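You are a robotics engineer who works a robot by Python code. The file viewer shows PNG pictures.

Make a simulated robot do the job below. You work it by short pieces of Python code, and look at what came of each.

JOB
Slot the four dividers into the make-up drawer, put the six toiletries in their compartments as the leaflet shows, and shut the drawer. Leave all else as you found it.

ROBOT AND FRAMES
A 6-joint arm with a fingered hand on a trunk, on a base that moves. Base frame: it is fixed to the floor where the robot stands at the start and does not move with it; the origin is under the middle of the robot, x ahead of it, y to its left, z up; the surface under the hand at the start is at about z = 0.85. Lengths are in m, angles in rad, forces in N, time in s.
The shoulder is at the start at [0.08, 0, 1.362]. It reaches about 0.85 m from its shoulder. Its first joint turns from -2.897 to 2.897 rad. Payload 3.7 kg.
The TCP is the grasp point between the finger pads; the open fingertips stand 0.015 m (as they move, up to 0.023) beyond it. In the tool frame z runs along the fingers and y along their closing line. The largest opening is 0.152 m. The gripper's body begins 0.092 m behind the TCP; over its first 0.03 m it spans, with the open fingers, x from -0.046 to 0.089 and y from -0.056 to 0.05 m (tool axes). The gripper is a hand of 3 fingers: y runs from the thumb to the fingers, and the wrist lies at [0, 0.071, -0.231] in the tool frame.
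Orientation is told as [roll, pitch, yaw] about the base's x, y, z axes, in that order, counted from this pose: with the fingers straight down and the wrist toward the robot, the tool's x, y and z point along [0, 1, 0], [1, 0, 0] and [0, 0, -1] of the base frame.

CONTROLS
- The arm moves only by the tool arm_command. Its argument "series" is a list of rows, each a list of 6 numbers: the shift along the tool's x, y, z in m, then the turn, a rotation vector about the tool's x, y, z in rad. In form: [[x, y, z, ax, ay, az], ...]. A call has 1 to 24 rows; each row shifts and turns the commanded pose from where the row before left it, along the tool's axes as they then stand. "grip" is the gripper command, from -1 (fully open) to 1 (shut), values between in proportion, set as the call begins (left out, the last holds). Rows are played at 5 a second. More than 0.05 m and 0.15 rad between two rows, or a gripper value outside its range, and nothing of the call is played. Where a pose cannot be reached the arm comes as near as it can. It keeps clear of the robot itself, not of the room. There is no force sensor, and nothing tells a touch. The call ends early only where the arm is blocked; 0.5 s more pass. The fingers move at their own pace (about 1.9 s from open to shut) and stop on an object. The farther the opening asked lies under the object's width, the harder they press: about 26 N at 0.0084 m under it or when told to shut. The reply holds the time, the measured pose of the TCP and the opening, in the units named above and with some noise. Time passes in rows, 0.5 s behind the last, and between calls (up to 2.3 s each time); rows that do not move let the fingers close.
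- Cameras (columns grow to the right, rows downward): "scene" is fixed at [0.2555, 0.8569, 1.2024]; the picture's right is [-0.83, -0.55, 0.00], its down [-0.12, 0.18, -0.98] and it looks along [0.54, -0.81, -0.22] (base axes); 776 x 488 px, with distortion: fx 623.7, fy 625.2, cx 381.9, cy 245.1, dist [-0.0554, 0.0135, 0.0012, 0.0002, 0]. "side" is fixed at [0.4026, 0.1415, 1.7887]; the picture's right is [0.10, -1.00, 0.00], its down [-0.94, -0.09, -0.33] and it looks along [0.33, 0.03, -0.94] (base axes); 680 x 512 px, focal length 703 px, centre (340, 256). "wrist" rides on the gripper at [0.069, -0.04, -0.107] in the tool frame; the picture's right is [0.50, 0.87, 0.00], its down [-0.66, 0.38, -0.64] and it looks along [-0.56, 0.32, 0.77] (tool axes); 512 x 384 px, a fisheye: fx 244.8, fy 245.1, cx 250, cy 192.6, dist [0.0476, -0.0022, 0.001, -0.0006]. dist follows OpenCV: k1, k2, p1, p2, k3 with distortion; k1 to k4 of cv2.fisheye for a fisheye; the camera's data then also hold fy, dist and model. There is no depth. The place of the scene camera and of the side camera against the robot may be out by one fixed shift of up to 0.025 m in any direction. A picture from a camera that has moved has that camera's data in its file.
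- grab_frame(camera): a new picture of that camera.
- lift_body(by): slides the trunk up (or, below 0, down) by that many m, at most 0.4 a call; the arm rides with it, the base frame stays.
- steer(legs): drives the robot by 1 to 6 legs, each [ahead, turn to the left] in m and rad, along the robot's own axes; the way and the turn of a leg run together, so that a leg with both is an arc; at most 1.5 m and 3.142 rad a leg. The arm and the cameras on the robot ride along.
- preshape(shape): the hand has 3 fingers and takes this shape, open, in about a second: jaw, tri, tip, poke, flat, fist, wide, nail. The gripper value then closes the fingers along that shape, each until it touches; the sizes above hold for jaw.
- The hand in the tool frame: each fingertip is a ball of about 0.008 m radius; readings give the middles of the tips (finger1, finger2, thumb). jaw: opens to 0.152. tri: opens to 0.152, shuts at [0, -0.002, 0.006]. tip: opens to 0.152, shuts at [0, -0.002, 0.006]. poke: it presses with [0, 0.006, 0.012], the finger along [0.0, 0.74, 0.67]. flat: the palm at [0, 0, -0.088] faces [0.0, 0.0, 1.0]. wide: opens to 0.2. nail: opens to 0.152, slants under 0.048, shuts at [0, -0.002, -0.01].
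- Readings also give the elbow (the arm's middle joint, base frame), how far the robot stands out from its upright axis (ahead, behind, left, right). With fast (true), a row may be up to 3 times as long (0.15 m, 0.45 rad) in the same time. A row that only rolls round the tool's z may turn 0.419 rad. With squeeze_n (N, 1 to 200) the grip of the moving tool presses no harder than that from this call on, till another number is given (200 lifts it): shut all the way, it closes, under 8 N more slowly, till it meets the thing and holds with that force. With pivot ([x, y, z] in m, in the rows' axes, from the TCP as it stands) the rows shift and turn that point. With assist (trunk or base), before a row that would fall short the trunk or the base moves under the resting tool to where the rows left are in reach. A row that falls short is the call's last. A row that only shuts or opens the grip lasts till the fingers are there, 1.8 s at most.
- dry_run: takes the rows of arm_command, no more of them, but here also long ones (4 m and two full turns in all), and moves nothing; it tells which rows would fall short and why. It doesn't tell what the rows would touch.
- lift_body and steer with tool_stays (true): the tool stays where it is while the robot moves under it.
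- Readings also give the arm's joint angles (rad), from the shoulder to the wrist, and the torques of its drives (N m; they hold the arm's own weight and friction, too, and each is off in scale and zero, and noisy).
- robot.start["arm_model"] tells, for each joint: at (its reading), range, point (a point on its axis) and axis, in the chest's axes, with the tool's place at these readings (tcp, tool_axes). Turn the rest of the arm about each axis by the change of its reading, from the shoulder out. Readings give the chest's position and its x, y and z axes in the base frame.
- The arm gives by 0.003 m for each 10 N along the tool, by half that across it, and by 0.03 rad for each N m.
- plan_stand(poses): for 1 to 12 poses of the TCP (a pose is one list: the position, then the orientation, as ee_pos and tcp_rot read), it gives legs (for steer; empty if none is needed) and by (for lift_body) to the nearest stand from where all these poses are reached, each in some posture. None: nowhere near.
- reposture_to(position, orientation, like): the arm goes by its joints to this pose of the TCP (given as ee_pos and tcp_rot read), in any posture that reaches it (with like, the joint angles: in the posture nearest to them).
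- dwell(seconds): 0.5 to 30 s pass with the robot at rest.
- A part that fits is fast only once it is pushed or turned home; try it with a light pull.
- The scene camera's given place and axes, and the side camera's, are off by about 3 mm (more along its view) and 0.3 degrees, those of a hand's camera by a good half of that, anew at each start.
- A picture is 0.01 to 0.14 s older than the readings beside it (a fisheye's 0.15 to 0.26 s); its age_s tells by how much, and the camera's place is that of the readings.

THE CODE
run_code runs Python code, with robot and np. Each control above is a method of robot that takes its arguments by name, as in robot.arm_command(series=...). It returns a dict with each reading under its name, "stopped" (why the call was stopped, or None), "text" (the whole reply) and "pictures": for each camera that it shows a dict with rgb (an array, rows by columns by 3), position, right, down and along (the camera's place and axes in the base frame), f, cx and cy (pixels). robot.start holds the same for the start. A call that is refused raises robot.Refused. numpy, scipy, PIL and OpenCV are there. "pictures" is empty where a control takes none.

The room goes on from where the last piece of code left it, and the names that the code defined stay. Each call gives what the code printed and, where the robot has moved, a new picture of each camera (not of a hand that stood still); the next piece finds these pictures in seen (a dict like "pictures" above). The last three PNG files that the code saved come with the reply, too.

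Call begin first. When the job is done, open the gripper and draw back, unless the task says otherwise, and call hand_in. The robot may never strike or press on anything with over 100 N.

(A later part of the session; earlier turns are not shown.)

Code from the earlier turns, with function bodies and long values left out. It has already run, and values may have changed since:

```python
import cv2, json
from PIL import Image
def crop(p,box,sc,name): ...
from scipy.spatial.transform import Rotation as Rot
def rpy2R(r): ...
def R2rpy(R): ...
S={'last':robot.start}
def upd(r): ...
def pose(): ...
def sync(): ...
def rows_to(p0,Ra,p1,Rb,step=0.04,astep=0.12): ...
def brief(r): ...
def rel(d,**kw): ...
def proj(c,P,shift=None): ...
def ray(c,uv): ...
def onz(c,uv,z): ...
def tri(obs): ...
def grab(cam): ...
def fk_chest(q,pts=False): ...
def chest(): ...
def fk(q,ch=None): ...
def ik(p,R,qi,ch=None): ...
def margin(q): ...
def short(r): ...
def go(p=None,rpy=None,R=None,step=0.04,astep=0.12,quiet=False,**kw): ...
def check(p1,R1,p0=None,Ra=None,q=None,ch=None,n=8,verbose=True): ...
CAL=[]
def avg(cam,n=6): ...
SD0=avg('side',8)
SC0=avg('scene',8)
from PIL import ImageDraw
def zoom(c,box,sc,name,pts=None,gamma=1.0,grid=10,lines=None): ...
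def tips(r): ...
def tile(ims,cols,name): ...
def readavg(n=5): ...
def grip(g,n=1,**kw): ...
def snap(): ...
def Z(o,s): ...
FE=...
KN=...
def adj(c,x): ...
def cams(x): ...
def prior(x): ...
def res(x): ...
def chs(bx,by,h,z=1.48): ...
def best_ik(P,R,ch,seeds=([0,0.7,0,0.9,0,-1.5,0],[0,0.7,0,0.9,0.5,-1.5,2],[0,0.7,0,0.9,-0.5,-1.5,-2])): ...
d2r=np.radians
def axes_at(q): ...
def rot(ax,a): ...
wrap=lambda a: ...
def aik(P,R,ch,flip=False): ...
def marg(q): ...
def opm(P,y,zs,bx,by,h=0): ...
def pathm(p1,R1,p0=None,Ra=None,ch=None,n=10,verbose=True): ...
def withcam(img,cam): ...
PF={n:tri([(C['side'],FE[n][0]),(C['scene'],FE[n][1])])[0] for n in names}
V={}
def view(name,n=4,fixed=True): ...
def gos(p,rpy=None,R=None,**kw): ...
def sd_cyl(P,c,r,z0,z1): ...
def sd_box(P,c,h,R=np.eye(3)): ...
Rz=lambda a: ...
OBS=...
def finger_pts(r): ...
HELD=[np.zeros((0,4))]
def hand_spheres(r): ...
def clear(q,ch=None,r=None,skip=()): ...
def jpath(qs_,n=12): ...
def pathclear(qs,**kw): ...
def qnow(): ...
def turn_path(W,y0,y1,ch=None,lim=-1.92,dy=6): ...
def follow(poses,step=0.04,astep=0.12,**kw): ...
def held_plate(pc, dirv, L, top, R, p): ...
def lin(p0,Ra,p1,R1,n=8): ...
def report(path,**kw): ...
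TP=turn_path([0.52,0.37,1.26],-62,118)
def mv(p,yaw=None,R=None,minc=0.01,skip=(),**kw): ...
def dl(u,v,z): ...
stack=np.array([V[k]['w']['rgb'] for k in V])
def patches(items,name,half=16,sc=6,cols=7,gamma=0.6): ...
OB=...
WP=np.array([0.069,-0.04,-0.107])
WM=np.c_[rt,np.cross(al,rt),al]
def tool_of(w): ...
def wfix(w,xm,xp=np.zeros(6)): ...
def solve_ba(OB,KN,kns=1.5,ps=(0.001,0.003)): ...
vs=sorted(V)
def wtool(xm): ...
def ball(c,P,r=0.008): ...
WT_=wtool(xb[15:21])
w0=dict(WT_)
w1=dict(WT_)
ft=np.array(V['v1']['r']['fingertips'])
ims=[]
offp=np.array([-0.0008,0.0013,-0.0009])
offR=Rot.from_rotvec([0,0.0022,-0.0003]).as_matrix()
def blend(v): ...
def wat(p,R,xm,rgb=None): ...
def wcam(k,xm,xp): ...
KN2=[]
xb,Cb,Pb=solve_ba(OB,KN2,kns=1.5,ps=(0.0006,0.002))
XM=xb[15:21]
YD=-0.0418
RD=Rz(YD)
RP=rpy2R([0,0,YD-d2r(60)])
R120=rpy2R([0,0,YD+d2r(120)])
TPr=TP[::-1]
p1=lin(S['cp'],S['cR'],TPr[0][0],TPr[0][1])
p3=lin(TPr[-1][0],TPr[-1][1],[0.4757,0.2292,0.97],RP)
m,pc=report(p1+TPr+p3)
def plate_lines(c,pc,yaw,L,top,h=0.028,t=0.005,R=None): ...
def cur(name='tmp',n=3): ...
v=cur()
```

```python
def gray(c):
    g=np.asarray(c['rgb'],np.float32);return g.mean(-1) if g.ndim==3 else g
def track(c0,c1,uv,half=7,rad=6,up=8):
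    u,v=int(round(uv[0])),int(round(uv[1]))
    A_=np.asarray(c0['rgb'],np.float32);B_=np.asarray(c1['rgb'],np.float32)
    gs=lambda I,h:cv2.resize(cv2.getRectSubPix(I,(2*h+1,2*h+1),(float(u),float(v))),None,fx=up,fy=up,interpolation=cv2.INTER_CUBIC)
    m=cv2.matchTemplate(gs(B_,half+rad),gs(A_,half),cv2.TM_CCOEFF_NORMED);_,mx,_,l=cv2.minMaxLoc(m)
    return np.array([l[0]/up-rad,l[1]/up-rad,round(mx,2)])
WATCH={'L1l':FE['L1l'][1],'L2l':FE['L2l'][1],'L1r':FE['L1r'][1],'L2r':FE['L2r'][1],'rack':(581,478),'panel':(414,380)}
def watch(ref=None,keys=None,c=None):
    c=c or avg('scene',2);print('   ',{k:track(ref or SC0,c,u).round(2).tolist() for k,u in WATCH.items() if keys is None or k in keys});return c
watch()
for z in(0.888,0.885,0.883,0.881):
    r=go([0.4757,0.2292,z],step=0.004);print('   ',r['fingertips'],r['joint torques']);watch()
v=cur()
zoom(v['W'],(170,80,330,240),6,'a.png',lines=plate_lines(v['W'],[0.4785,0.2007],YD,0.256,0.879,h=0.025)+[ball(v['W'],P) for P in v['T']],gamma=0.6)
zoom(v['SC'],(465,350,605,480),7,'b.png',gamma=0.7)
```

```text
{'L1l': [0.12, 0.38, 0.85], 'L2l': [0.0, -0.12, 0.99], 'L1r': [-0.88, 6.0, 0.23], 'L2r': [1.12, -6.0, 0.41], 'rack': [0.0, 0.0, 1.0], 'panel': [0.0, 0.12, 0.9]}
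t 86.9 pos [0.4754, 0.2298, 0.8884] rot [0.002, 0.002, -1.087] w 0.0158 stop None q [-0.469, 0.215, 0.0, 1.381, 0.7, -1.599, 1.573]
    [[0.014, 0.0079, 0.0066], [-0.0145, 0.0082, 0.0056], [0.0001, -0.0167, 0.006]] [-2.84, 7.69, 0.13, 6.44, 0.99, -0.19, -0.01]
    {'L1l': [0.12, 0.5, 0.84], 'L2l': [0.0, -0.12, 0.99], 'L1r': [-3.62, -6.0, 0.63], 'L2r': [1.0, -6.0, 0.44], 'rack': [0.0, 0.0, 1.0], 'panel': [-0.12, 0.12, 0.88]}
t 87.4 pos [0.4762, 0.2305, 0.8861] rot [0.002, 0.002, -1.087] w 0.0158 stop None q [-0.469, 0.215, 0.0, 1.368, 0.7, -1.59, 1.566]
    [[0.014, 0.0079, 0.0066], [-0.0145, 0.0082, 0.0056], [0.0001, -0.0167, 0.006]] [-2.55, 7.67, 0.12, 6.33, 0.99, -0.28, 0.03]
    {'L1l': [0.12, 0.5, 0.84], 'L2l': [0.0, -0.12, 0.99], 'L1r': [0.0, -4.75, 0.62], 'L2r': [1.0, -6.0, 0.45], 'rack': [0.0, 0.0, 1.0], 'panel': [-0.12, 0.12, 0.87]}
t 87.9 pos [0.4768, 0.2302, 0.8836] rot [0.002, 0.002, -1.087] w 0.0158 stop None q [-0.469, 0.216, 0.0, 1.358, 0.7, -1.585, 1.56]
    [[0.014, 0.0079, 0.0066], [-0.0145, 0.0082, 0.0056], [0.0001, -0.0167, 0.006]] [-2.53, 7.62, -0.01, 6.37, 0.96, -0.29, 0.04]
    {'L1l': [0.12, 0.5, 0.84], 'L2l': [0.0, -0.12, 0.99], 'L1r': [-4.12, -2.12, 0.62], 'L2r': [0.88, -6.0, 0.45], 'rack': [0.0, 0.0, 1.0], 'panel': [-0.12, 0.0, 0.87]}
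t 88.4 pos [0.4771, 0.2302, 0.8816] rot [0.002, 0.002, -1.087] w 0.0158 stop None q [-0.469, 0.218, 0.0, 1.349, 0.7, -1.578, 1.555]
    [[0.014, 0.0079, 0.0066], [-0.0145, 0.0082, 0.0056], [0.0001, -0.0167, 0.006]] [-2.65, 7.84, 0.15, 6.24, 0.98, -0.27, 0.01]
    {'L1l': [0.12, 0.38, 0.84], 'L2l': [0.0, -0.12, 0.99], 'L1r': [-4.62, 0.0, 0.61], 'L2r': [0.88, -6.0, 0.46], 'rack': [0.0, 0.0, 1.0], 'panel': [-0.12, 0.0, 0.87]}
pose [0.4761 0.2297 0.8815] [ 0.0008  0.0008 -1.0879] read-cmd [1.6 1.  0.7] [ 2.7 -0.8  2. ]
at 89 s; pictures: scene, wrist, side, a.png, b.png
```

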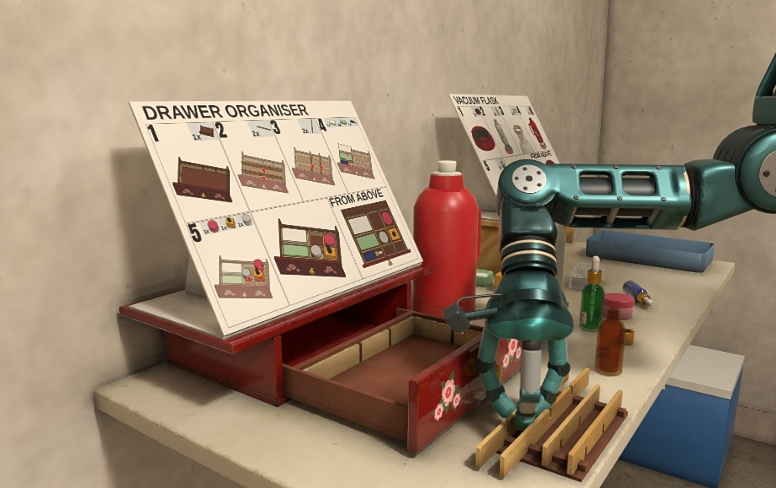

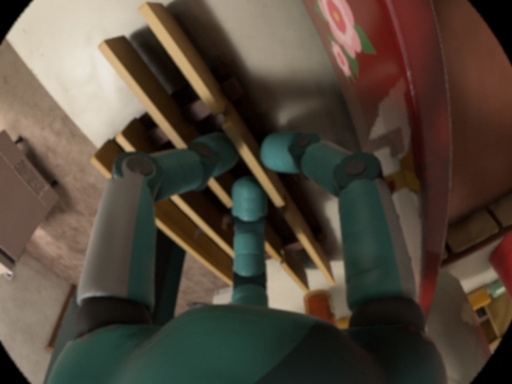

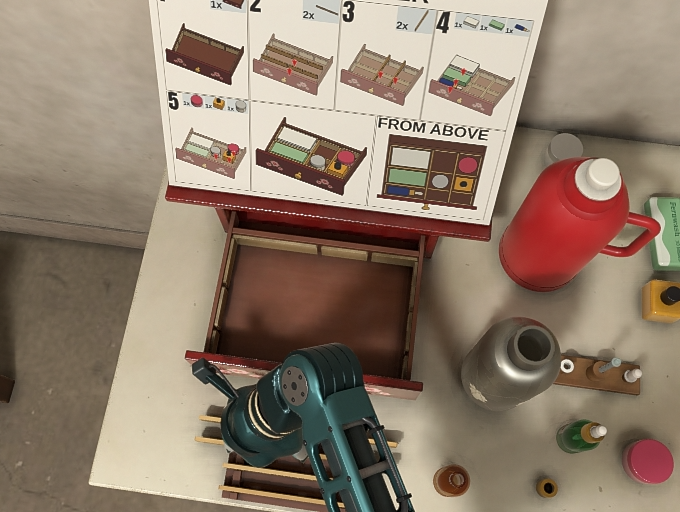

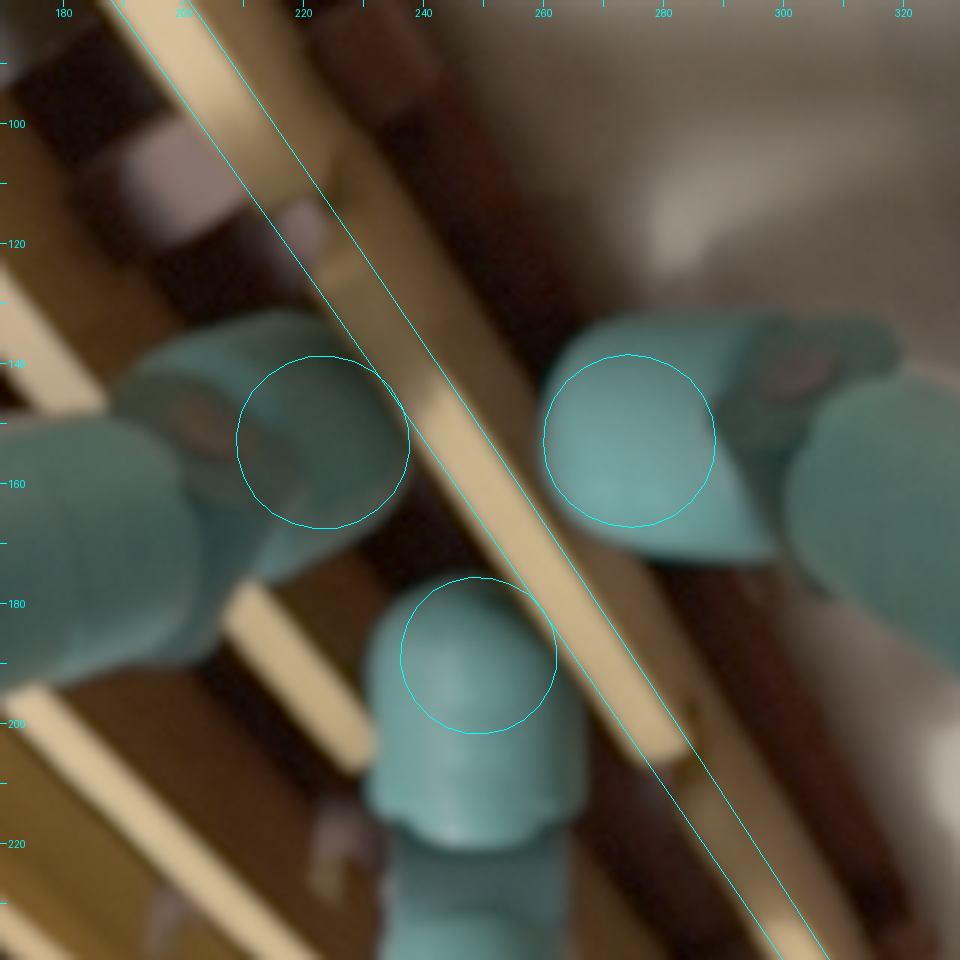

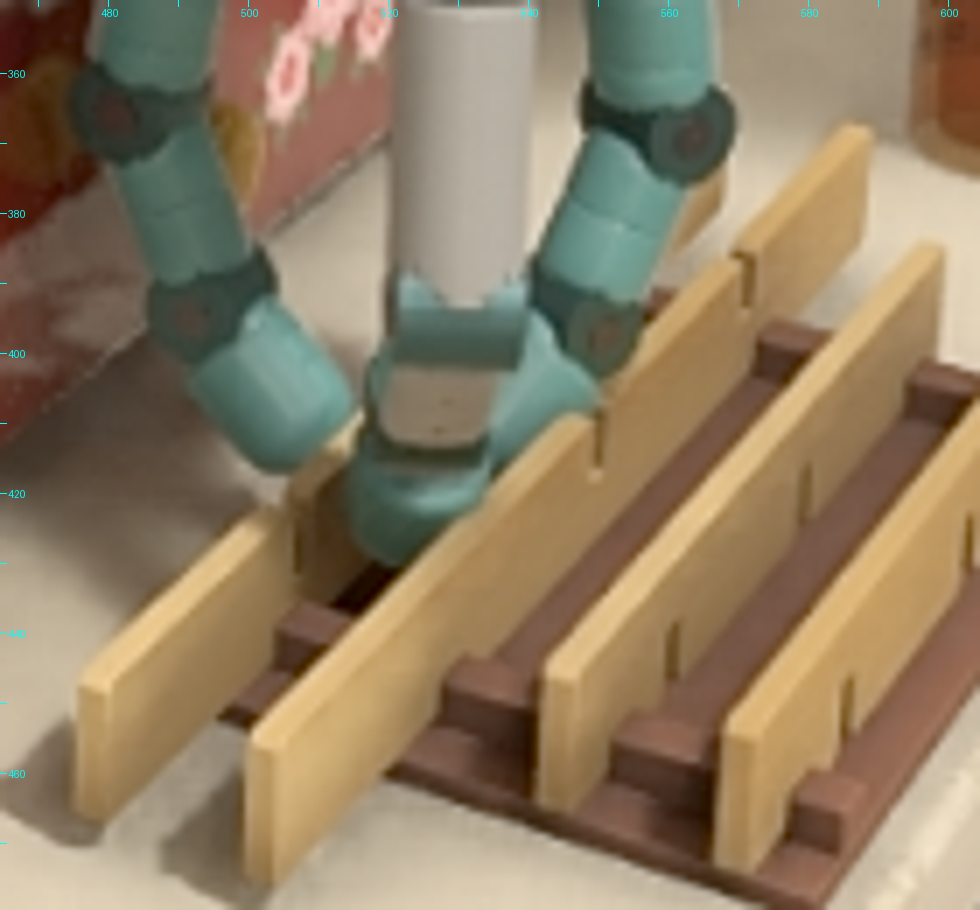

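```python
WATCH.pop('L1r');WATCH.pop('L2r');WATCH['L2n2']=FE['L2n2'][1]
ref=avg('scene',3)
r=go([0.4757,0.2292,0.8795],step=0.004);print('   ',r['fingertips'],r['joint torques']);watch(ref)
r=grip(1.0,squeeze_n=15);r=upd(robot.dwell(seconds=1));print(r['text']);watch(ref)
v=cur()
zoom(v['W'],(130,0,380,290),4,'a.png',lines=plate_lines(v['W'],[0.4785,0.2007],YD,0.256,0.879,h=0.025)+[ball(v['W'],P) for P in v['T']],gamma=0.6)
zoom(v['SC'],(465,350,605,480),7,'b.png',gamma=0.7)
```

```text
t 89.3 pos [0.4768, 0.2305, 0.8801] rot [0.002, 0.002, -1.087] w 0.0158 stop None q [-0.469, 0.218, 0.0, 1.344, 0.7, -1.574, 1.552]
    [[0.014, 0.0079, 0.0066], [-0.0145, 0.0082, 0.0056], [0.0001, -0.0167, 0.006]] [-2.87, 7.86, 0.02, 6.16, 0.97, -0.28, 0.0]
    {'L1l': [0.0, 0.0, 1.0], 'L2l': [0.0, 0.0, 1.0], 'rack': [0.0, 0.0, 1.0], 'panel': [0.0, 0.0, 1.0], 'L2n2': [0.0, 0.0, 1.0]}
w 0.0045 [[0.0114, 0.0065, 0.0072], [-0.0069, 0.004, 0.0078], [-0.0001, -0.0101, 0.0061]] None
time_s: 91.2
ee_pos: [0.4769, 0.2306, 0.8801]
tcp_rot: [0.002, 0.002, -1.087]
gripper_width: 0.0029
shape: jaw
fingertips: [[0.0108, 0.0068, 0.0065], [-0.0054, 0.003, 0.0054], [-0.0004, -0.0076, 0.0049]]
joint angles: [-0.469, 0.218, 0.0, 1.344, 0.7, -1.574, 1.552]
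joint torques: [-2.72, 7.47, -0.03, 6.37, 1.02, -0.37, 0.06]
elbow: [0.2769, 0.0491, 1.15]
trunk travel left (down, up): [-0.834, 0.006]
robot x, y, heading: [0.1013, 0.0006, -0.004]
stands out: [0.465, 0.268, 0.325, 0.304]
chest position: [0.0996, 0.0011, 1.4739]
chest axes: [[1.0, -0.0017, 0.0], [0.0017, 1.0, -0.0001], [0.0, 0.0001, 1.0]]
    {'L1l': [-1.0, -1.75, 0.97], 'L2l': [0.0, 0.0, 1.0], 'rack': [0.0, 0.0, 1.0], 'panel': [0.0, 0.0, 1.0], 'L2n2': [0.0, -0.12, 0.98]}
pose [0.4759 0.2299 0.8797] [ 0.0006  0.0011 -1.0879] read-cmd [1.2 1.4 0.6] [ 2.7 -0.8  2. ]
at 92 s; pictures: scene, wrist, side, a.png, b.png
```

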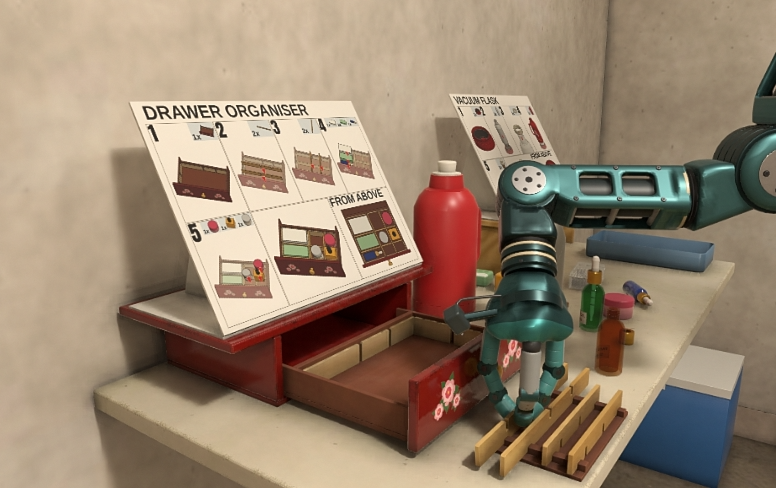

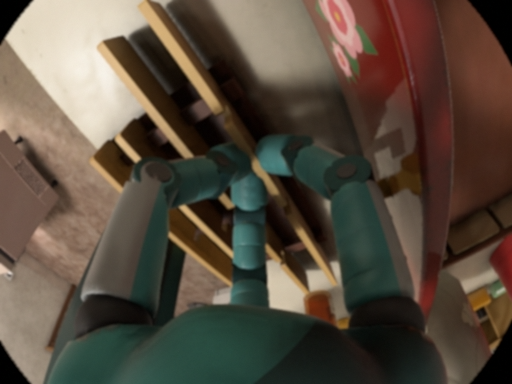

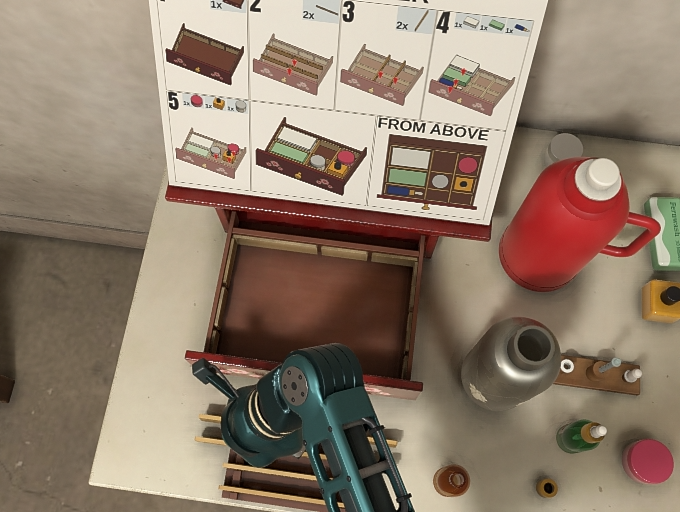

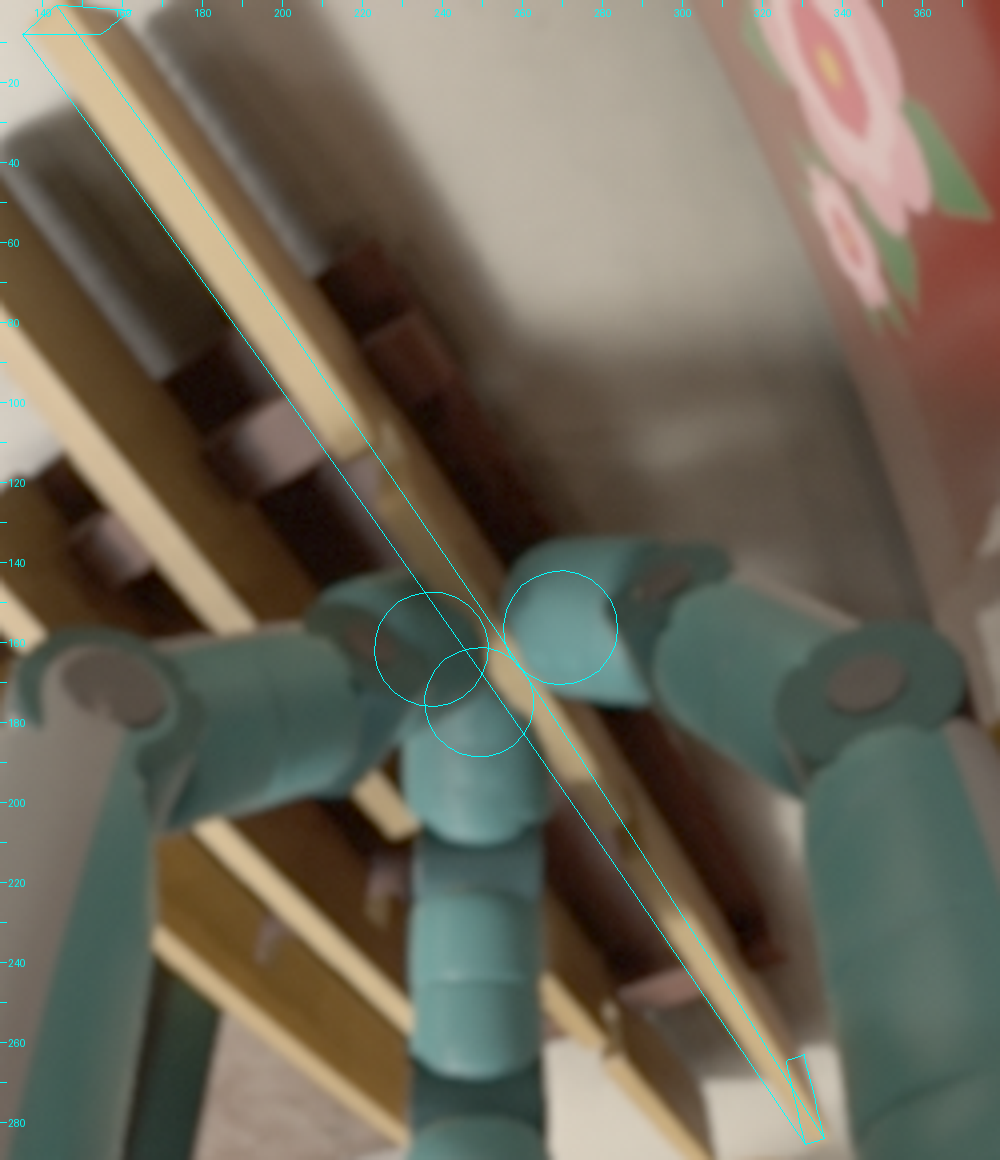

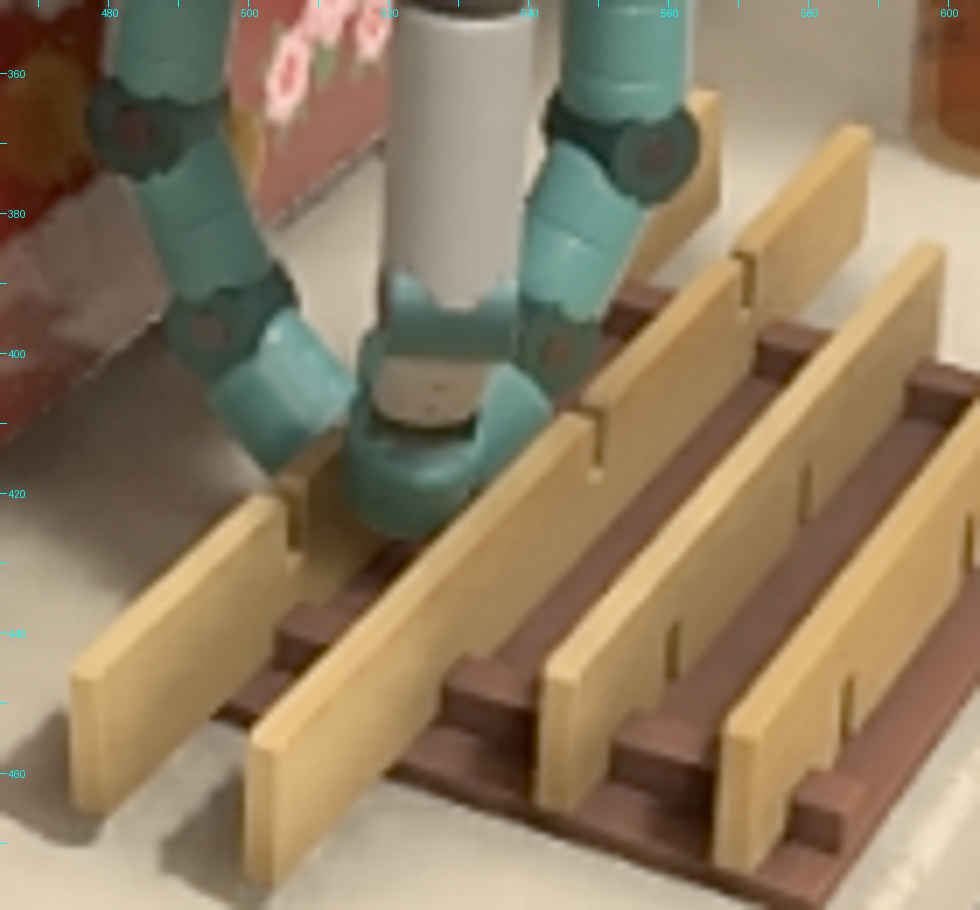

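```python
WATCH['rackB']=(497,451)
for z in(0.883,0.888,0.895):
    r=go([0.4757,0.2292,z],step=0.003);print('   ',r['fingertips']);watch(ref)
v=cur()
zoom(v['SC'],(465,330,635,488),6,'b.png',gamma=0.7)
```

```text
t 92.4 pos [0.4767, 0.2296, 0.8825] rot [0.002, 0.002, -1.087] w 0.0029 stop None q [-0.469, 0.218, 0.0, 1.356, 0.7, -1.583, 1.559]
    [[0.0108, 0.0068, 0.0065], [-0.0054, 0.003, 0.0054], [-0.0004, -0.0076, 0.0049]]
    {'L1l': [-1.0, -3.88, 0.95], 'L2l': [0.0, 0.0, 0.97], 'rack': [0.0, 0.0, 1.0], 'panel': [0.0, 0.0, 1.0], 'L2n2': [-0.25, -0.25, 0.95], 'rackB': [0.0, -0.12, 0.92]}
t 93.1 pos [0.4753, 0.2287, 0.8891] rot [0.002, 0.002, -1.087] w 0.0029 stop None q [-0.468, 0.213, 0.0, 1.384, 0.7, -1.602, 1.573]
    [[0.0108, 0.0068, 0.0065], [-0.0054, 0.003, 0.0054], [-0.0004, -0.0076, 0.0049]]
    {'L1l': [-0.12, -6.0, 0.68], 'L2l': [0.12, -0.12, 0.96], 'rack': [0.0, 0.0, 1.0], 'panel': [0.0, 0.0, 1.0], 'L2n2': [-0.12, -0.25, 0.79], 'rackB': [0.12, -0.25, 0.84]}
t 94.0 pos [0.4774, 0.229, 0.8965] rot [0.002, 0.002, -1.087] w 0.0029 stop None q [-0.468, 0.211, 0.0, 1.412, 0.702, -1.621, 1.588]
    [[0.0108, 0.0068, 0.0065], [-0.0054, 0.003, 0.0054], [-0.0004, -0.0076, 0.0049]]
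    {'L1l': [-6.0, -6.0, 0.59], 'L2l': [0.12, -0.12, 0.94], 'rack': [0.0, 0.0, 1.0], 'panel': [0.0, 0.12, 0.99], 'L2n2': [-0.12, -0.25, 0.73], 'rackB': [0.38, -0.38, 0.78]}
pose [0.4765 0.2292 0.8955] [ 0.0005  0.0007 -1.0876] read-cmd [ 1.8 -0.2  1.5] [ 2.7 -0.8  2. ]
at 95 s; pictures: scene, wrist, side, b.png
```

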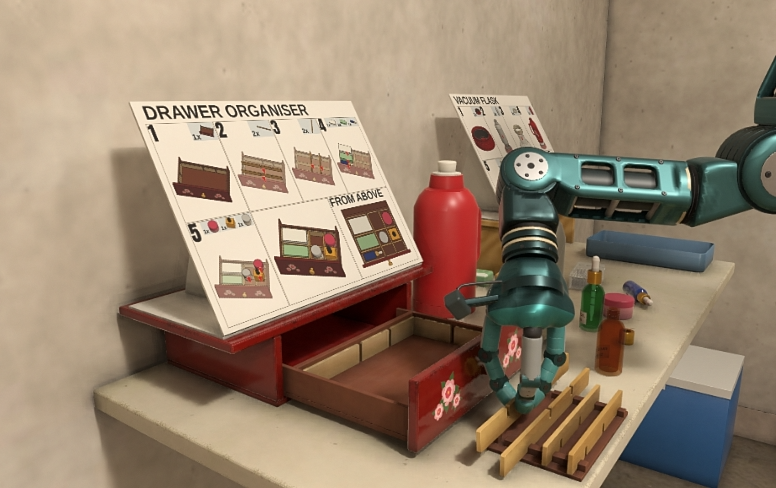

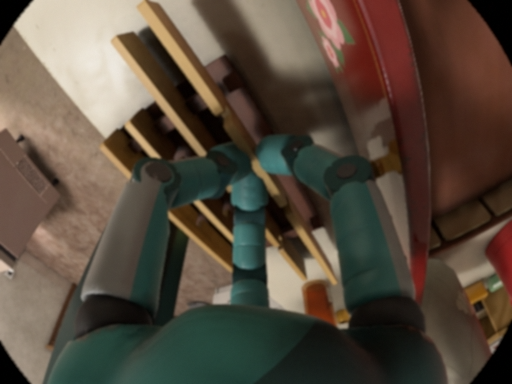

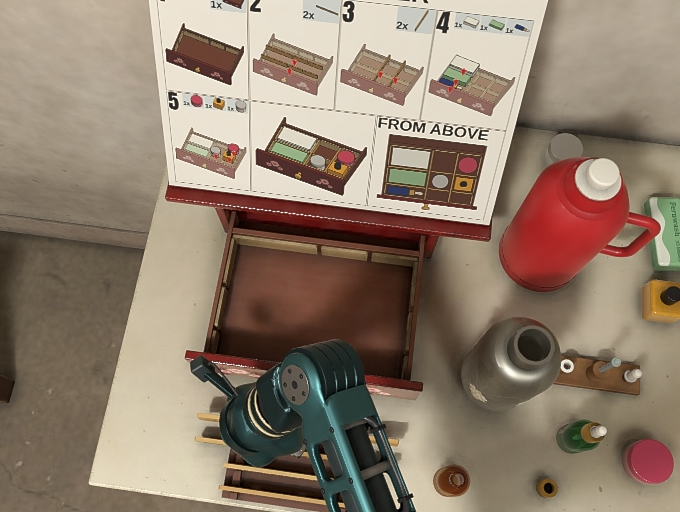

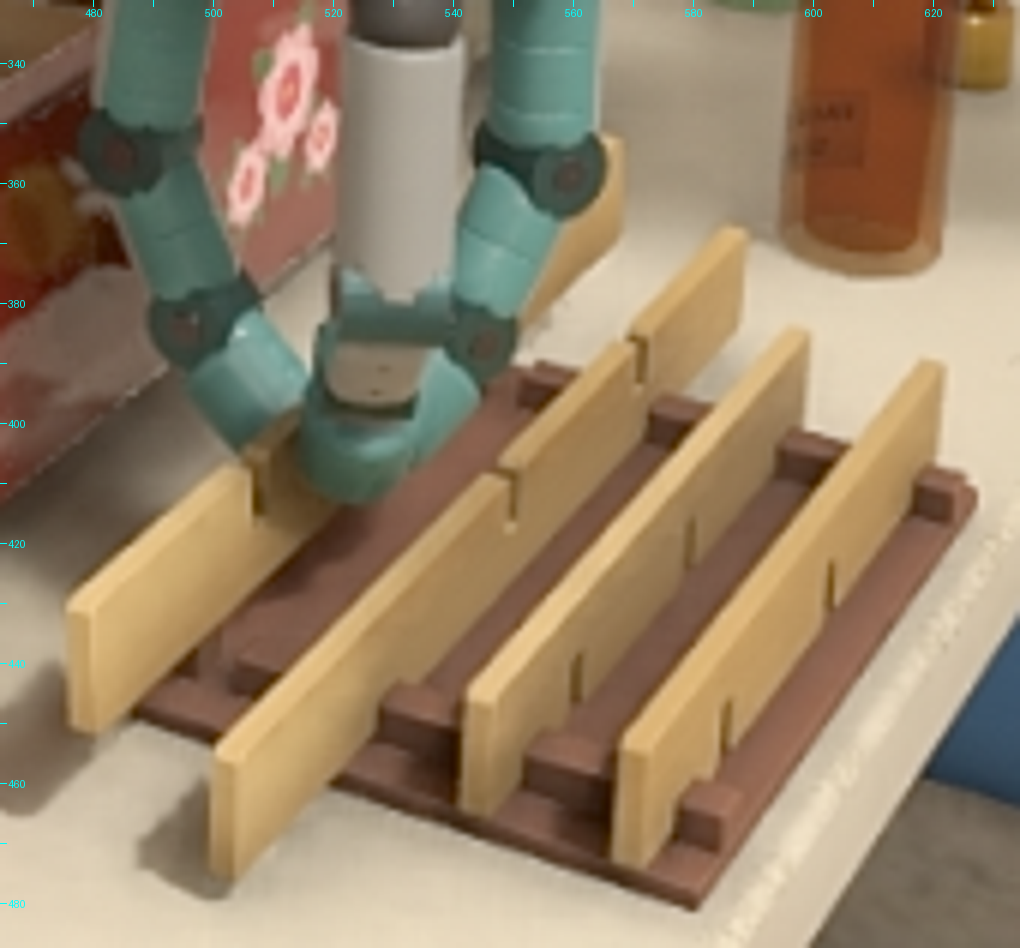

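```python
HELD[0]=held_plate([0.479,0.2007],RD[:,1],0.256,0.879,RP,np.array([0.4757,0.2292,0.8795]))
go([0.474,0.2292,0.97],step=0.015)
TP=turn_path([0.51,0.38,1.285],-62,118);print(max(x[3] for x in TP),TP[0][3],TP[-1][3],TP[0][0],TP[-1][0])
p1=lin(S['cp'],S['cR'],TP[0][0],TP[0][1]);p3=lin(TP[-1][0],TP[-1][1],[0.63,0.17,1.01],R120)
m,pc=report(p1+TP+p3)
assert m>0.03 and pc[0][0]>0.015
w_before=grab('wrist')
follow(p1+TP+p3,step=0.025,astep=0.07)
```

```text
t 96.1 pos [0.4746, 0.2289, 0.9716] rot [0.003, 0.004, -1.087] w 0.0029 stop None q [-0.469, 0.22, 0.0, 1.689, 0.731, -1.836, 1.778]
39.0 0.0 11.0 [0.4768 0.4425 1.0544] [0.5724 0.351  1.0538]
margin 0.09 jump 0.14 [(0.041, 'front', 'held'), (0.053, 'knob', 'held'), (0.073, 'flask', 'held'), (0.076, 'amber', 'held')]
t 114.8 pos [0.6318, 0.1695, 1.0103] rot [-0.007, 0.002, 2.048] w 0.0028 stop None q [-0.51, 0.578, 0.0, 1.257, -0.723, -1.784, -1.716]
at 115 s; pictures: scene, wrist, side
```

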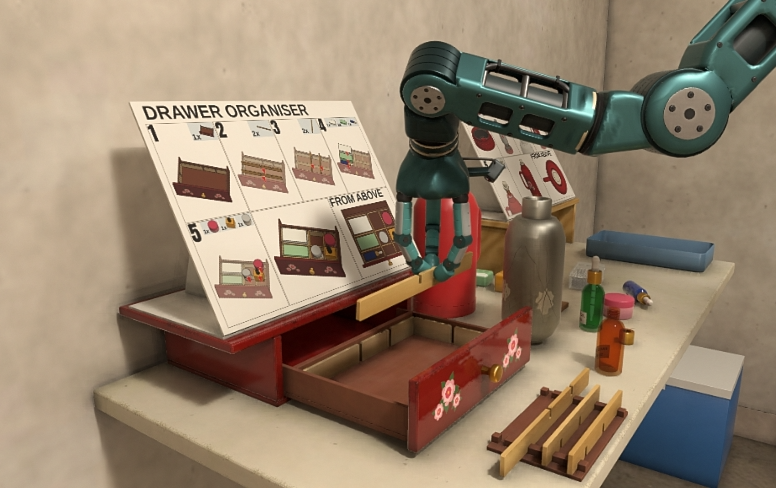

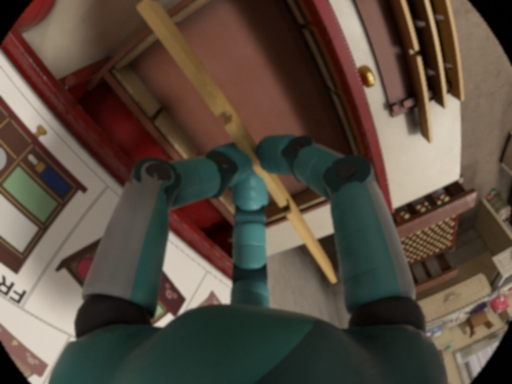

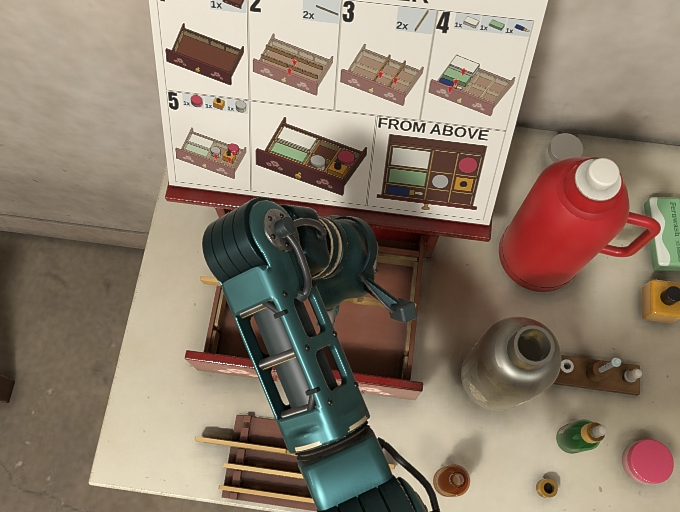

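```python
DO=np.array([0.6530,0.1930,0.])
def dl(u,v,z): return DO+RD@np.array([u,v,z])
def tod(P): return RD.T@(np.array(P)-DO)
def rect(c,u0,u1,v0,v1,z,res=0.0001,gamma=0.7,tick=0.002,lab=0.01,title='',frame=None,marks=None):
    # top view in the drawer frame: up = +u, left = +v
    us=np.arange(u1,u0,-res);vs_=np.arange(v1,v0,-res);U,Vv=np.meshgrid(us,vs_,indexing='ij')
    O,Rr=frame or (DO,RD)
    P=O+np.stack([U,Vv,np.full_like(U,z)],-1).reshape(-1,3)@Rr.T
    uv=proj(c,P).reshape(U.shape+(2,)).astype(np.float32)
    I=cv2.remap(np.asarray(c['rgb'],np.float32),uv[...,0],uv[...,1],cv2.INTER_CUBIC)
    im=Image.fromarray((255*(np.clip(I,0,255)/255)**gamma).astype(np.uint8));d=ImageDraw.Draw(im)
    for k in range(int(np.ceil(u0/tick)),int(u1/tick)+1):
        Y=(u1-k*tick)/res;big=abs(k*tick/lab-round(k*tick/lab))<1e-6;d.line([0,Y,10 if big else 4,Y],fill=(0,255,255))
        if big:d.text((12,Y-5),'%d'%round(k*tick*1000),fill=(0,255,255))
    for k in range(int(np.ceil(v0/tick)),int(v1/tick)+1):
        X=(v1-k*tick)/res;big=abs(k*tick/lab-round(k*tick/lab))<1e-6;d.line([X,0,X,10 if big else 4],fill=(0,255,255))
        if big:d.text((X-9,11),'%d'%round(k*tick*1000),fill=(0,255,255))
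    for (u,v_) in (marks or []):
        X=(v1-v_)/res;Y=(u1-u)/res;d.line([X-6,Y,X+6,Y],fill=(255,0,255));d.line([X,Y-6,X,Y+6],fill=(255,0,255))
    d.text((30,im.height-12),title,fill=(255,255,0))
    return im
SDc=withcam(SD0,'side');SCc=withcam(SC0,'scene')
WV={k:dict(Cb[k],rgb=V[k]['w']['rgb']) for k in V}
ims=[]
for u in(0,-0.0585):
    for v_,cs in((0.127,[('side',SDc),('v3',WV['v3']),('v4',WV['v4']),('v6',WV['v6'])]),(-0.127,[('side',SDc),('scene',SCc),('v1',WV['v1']),('v2',WV['v2'])])):
        for nm,c_ in cs: ims.append(rect(c_,u-0.015,u+0.015,v_-0.016,v_+0.016,0.896,title=nm,marks=[(u,v_)]))
tile(ims,4,'a.png')
```

```text
at 115 s; pictures: a.png
```

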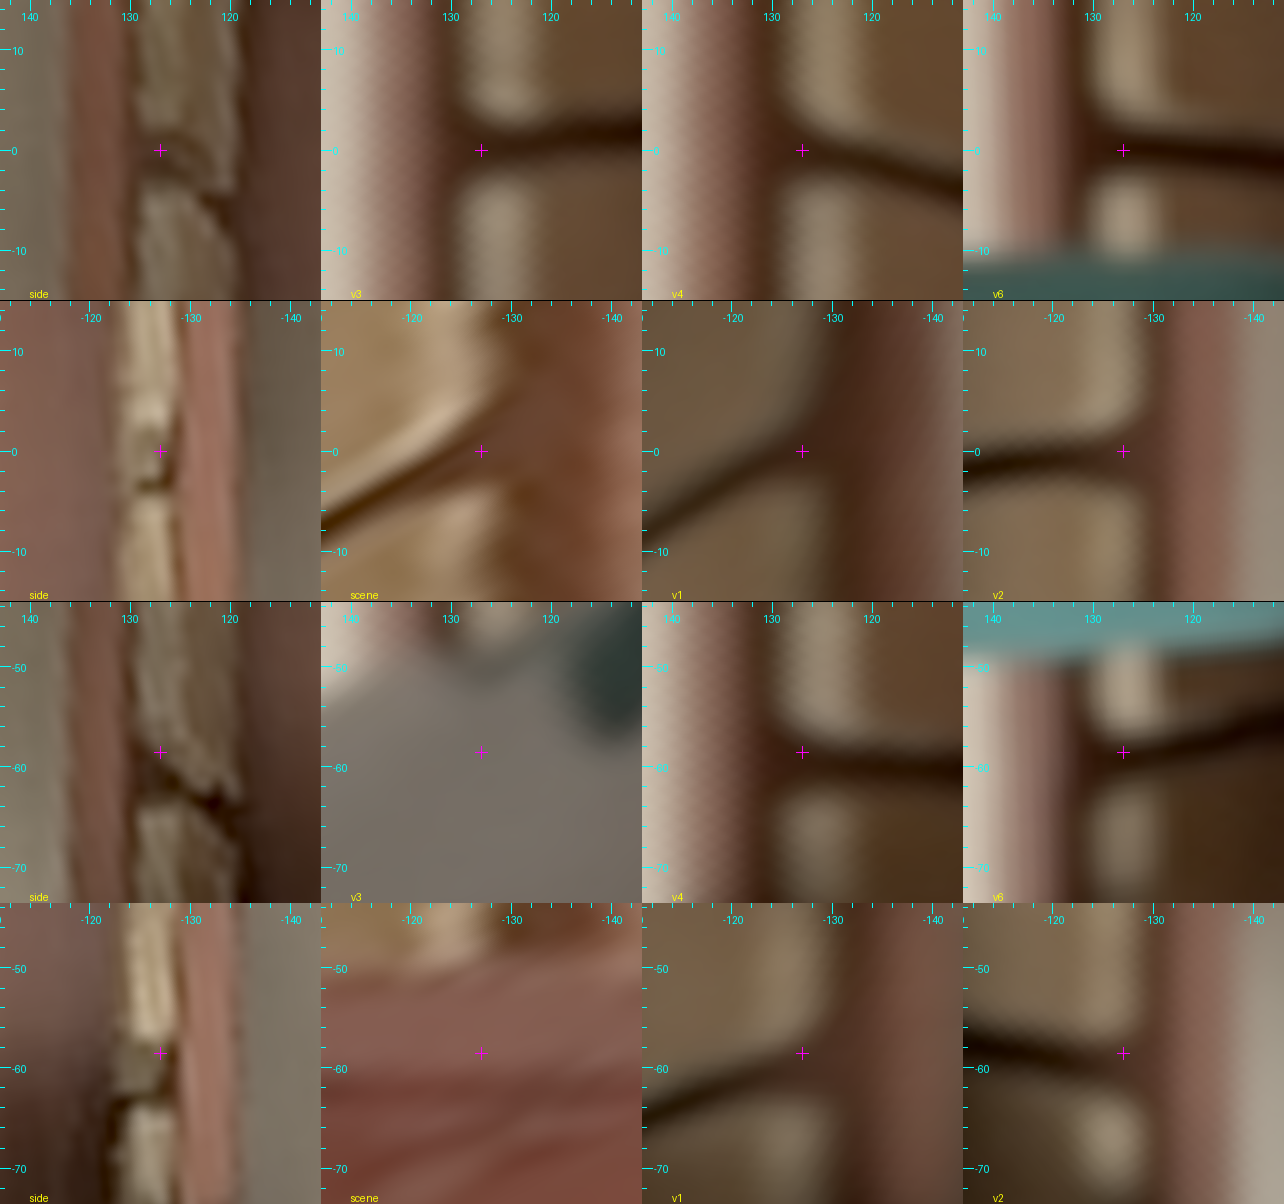

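```python
DO=dl(0,0.0003,0)
def trunk(by,**kw):
    z0=chest()[0][2];p0=np.array(S['last']['ee_pos']);r=upd(robot.lift_body(by=by,**kw));brief(r);print('chest dz',chest()[0][2]-z0)
    if not kw.get('tool_stays'): S['cp']=S['cp']+[0,0,by]
    print('read-cmd',(np.array(r['ee_pos'])-S['cp'])*1e3);return r
# plate pose in the tool frame (top centre, axes), first guess from the grasp
Hp=RP.T@(np.array([0.4792,0.2007,0.880])-np.array([0.4757,0.2292,0.8795]));HR=RP.T@RD
def tool_for(Pp,Rp):
    R=Rp@HR.T;return np.array(Pp)-R@Hp,R
RD180=RD@Rz(np.pi)
trunk(-0.055)
p,R=tool_for(dl(0,0,0.933),RD180);print(p,R2rpy(R))
print([round(marg(aik(p+[0,0,dz],R,chest())),2) for dz in(0.02,0,-0.02,-0.04)])
mv(p,R=R,step=0.01,minc=0.005)
def plate_world(v): p,R=v['b'];return p+R@Hp,R@HR
def showplate(v,L=0.256,boxes=None,h=0.025):
    Pp,Rp=plate_world(v);ims=[]
    for cam,half,sc in(('SC',20,8),('SD',16,10),('W',26,6)):
        for s_ in(1,-1):
            u=proj(v[cam],Pp+Rp@np.array([0,s_*L/2,-0.012]))[0]
            ims.append(zoom(v[cam],(u[0]-half,u[1]-half,u[0]+half,u[1]+half),sc,None,lines=plate_lines(v[cam],Pp[:2],0,L,Pp[2],h=h,R=Rp),gamma=0.7))
    return ims
v=cur();tile(showplate(v),3,'a.png')
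Pp,Rp=plate_world(v)
zoom(v['SC'],(320,270,480,400),8,'b.png',gamma=0.7)
zoom(v['W'],(100,0,380,310),4,'c.png',gamma=0.7)
```

```text
t 116.0 pos [0.631, 0.1704, 0.9561] rot [-0.007, 0.004, 2.048] w 0.0028 stop None q [-0.511, 0.578, 0.0, 1.253, -0.723, -1.782, -1.712]
chest dz -0.05360000000000009
read-cmd [1.  0.4 1.1]
[0.6565 0.1648 0.9325] [0.     0.     2.0526]
[np.float64(0.31), np.float64(0.31), np.float64(0.26), np.float64(0.21)]
t 117.3 pos [0.6586, 0.1643, 0.9338] rot [-0.003, 0.004, 2.05] w 0.0028 stop None q [-0.475, 0.656, 0.0, 1.023, -0.703, -1.648, -1.642]
pose [0.6565 0.1651 0.933 ] [-0.002   0.002   2.0517] read-cmd [0.2 0.3 0.8] [-2.2 -4.5 -2.6]
at 118 s; pictures: scene, wrist, side, a.png, b.png, c.png
```

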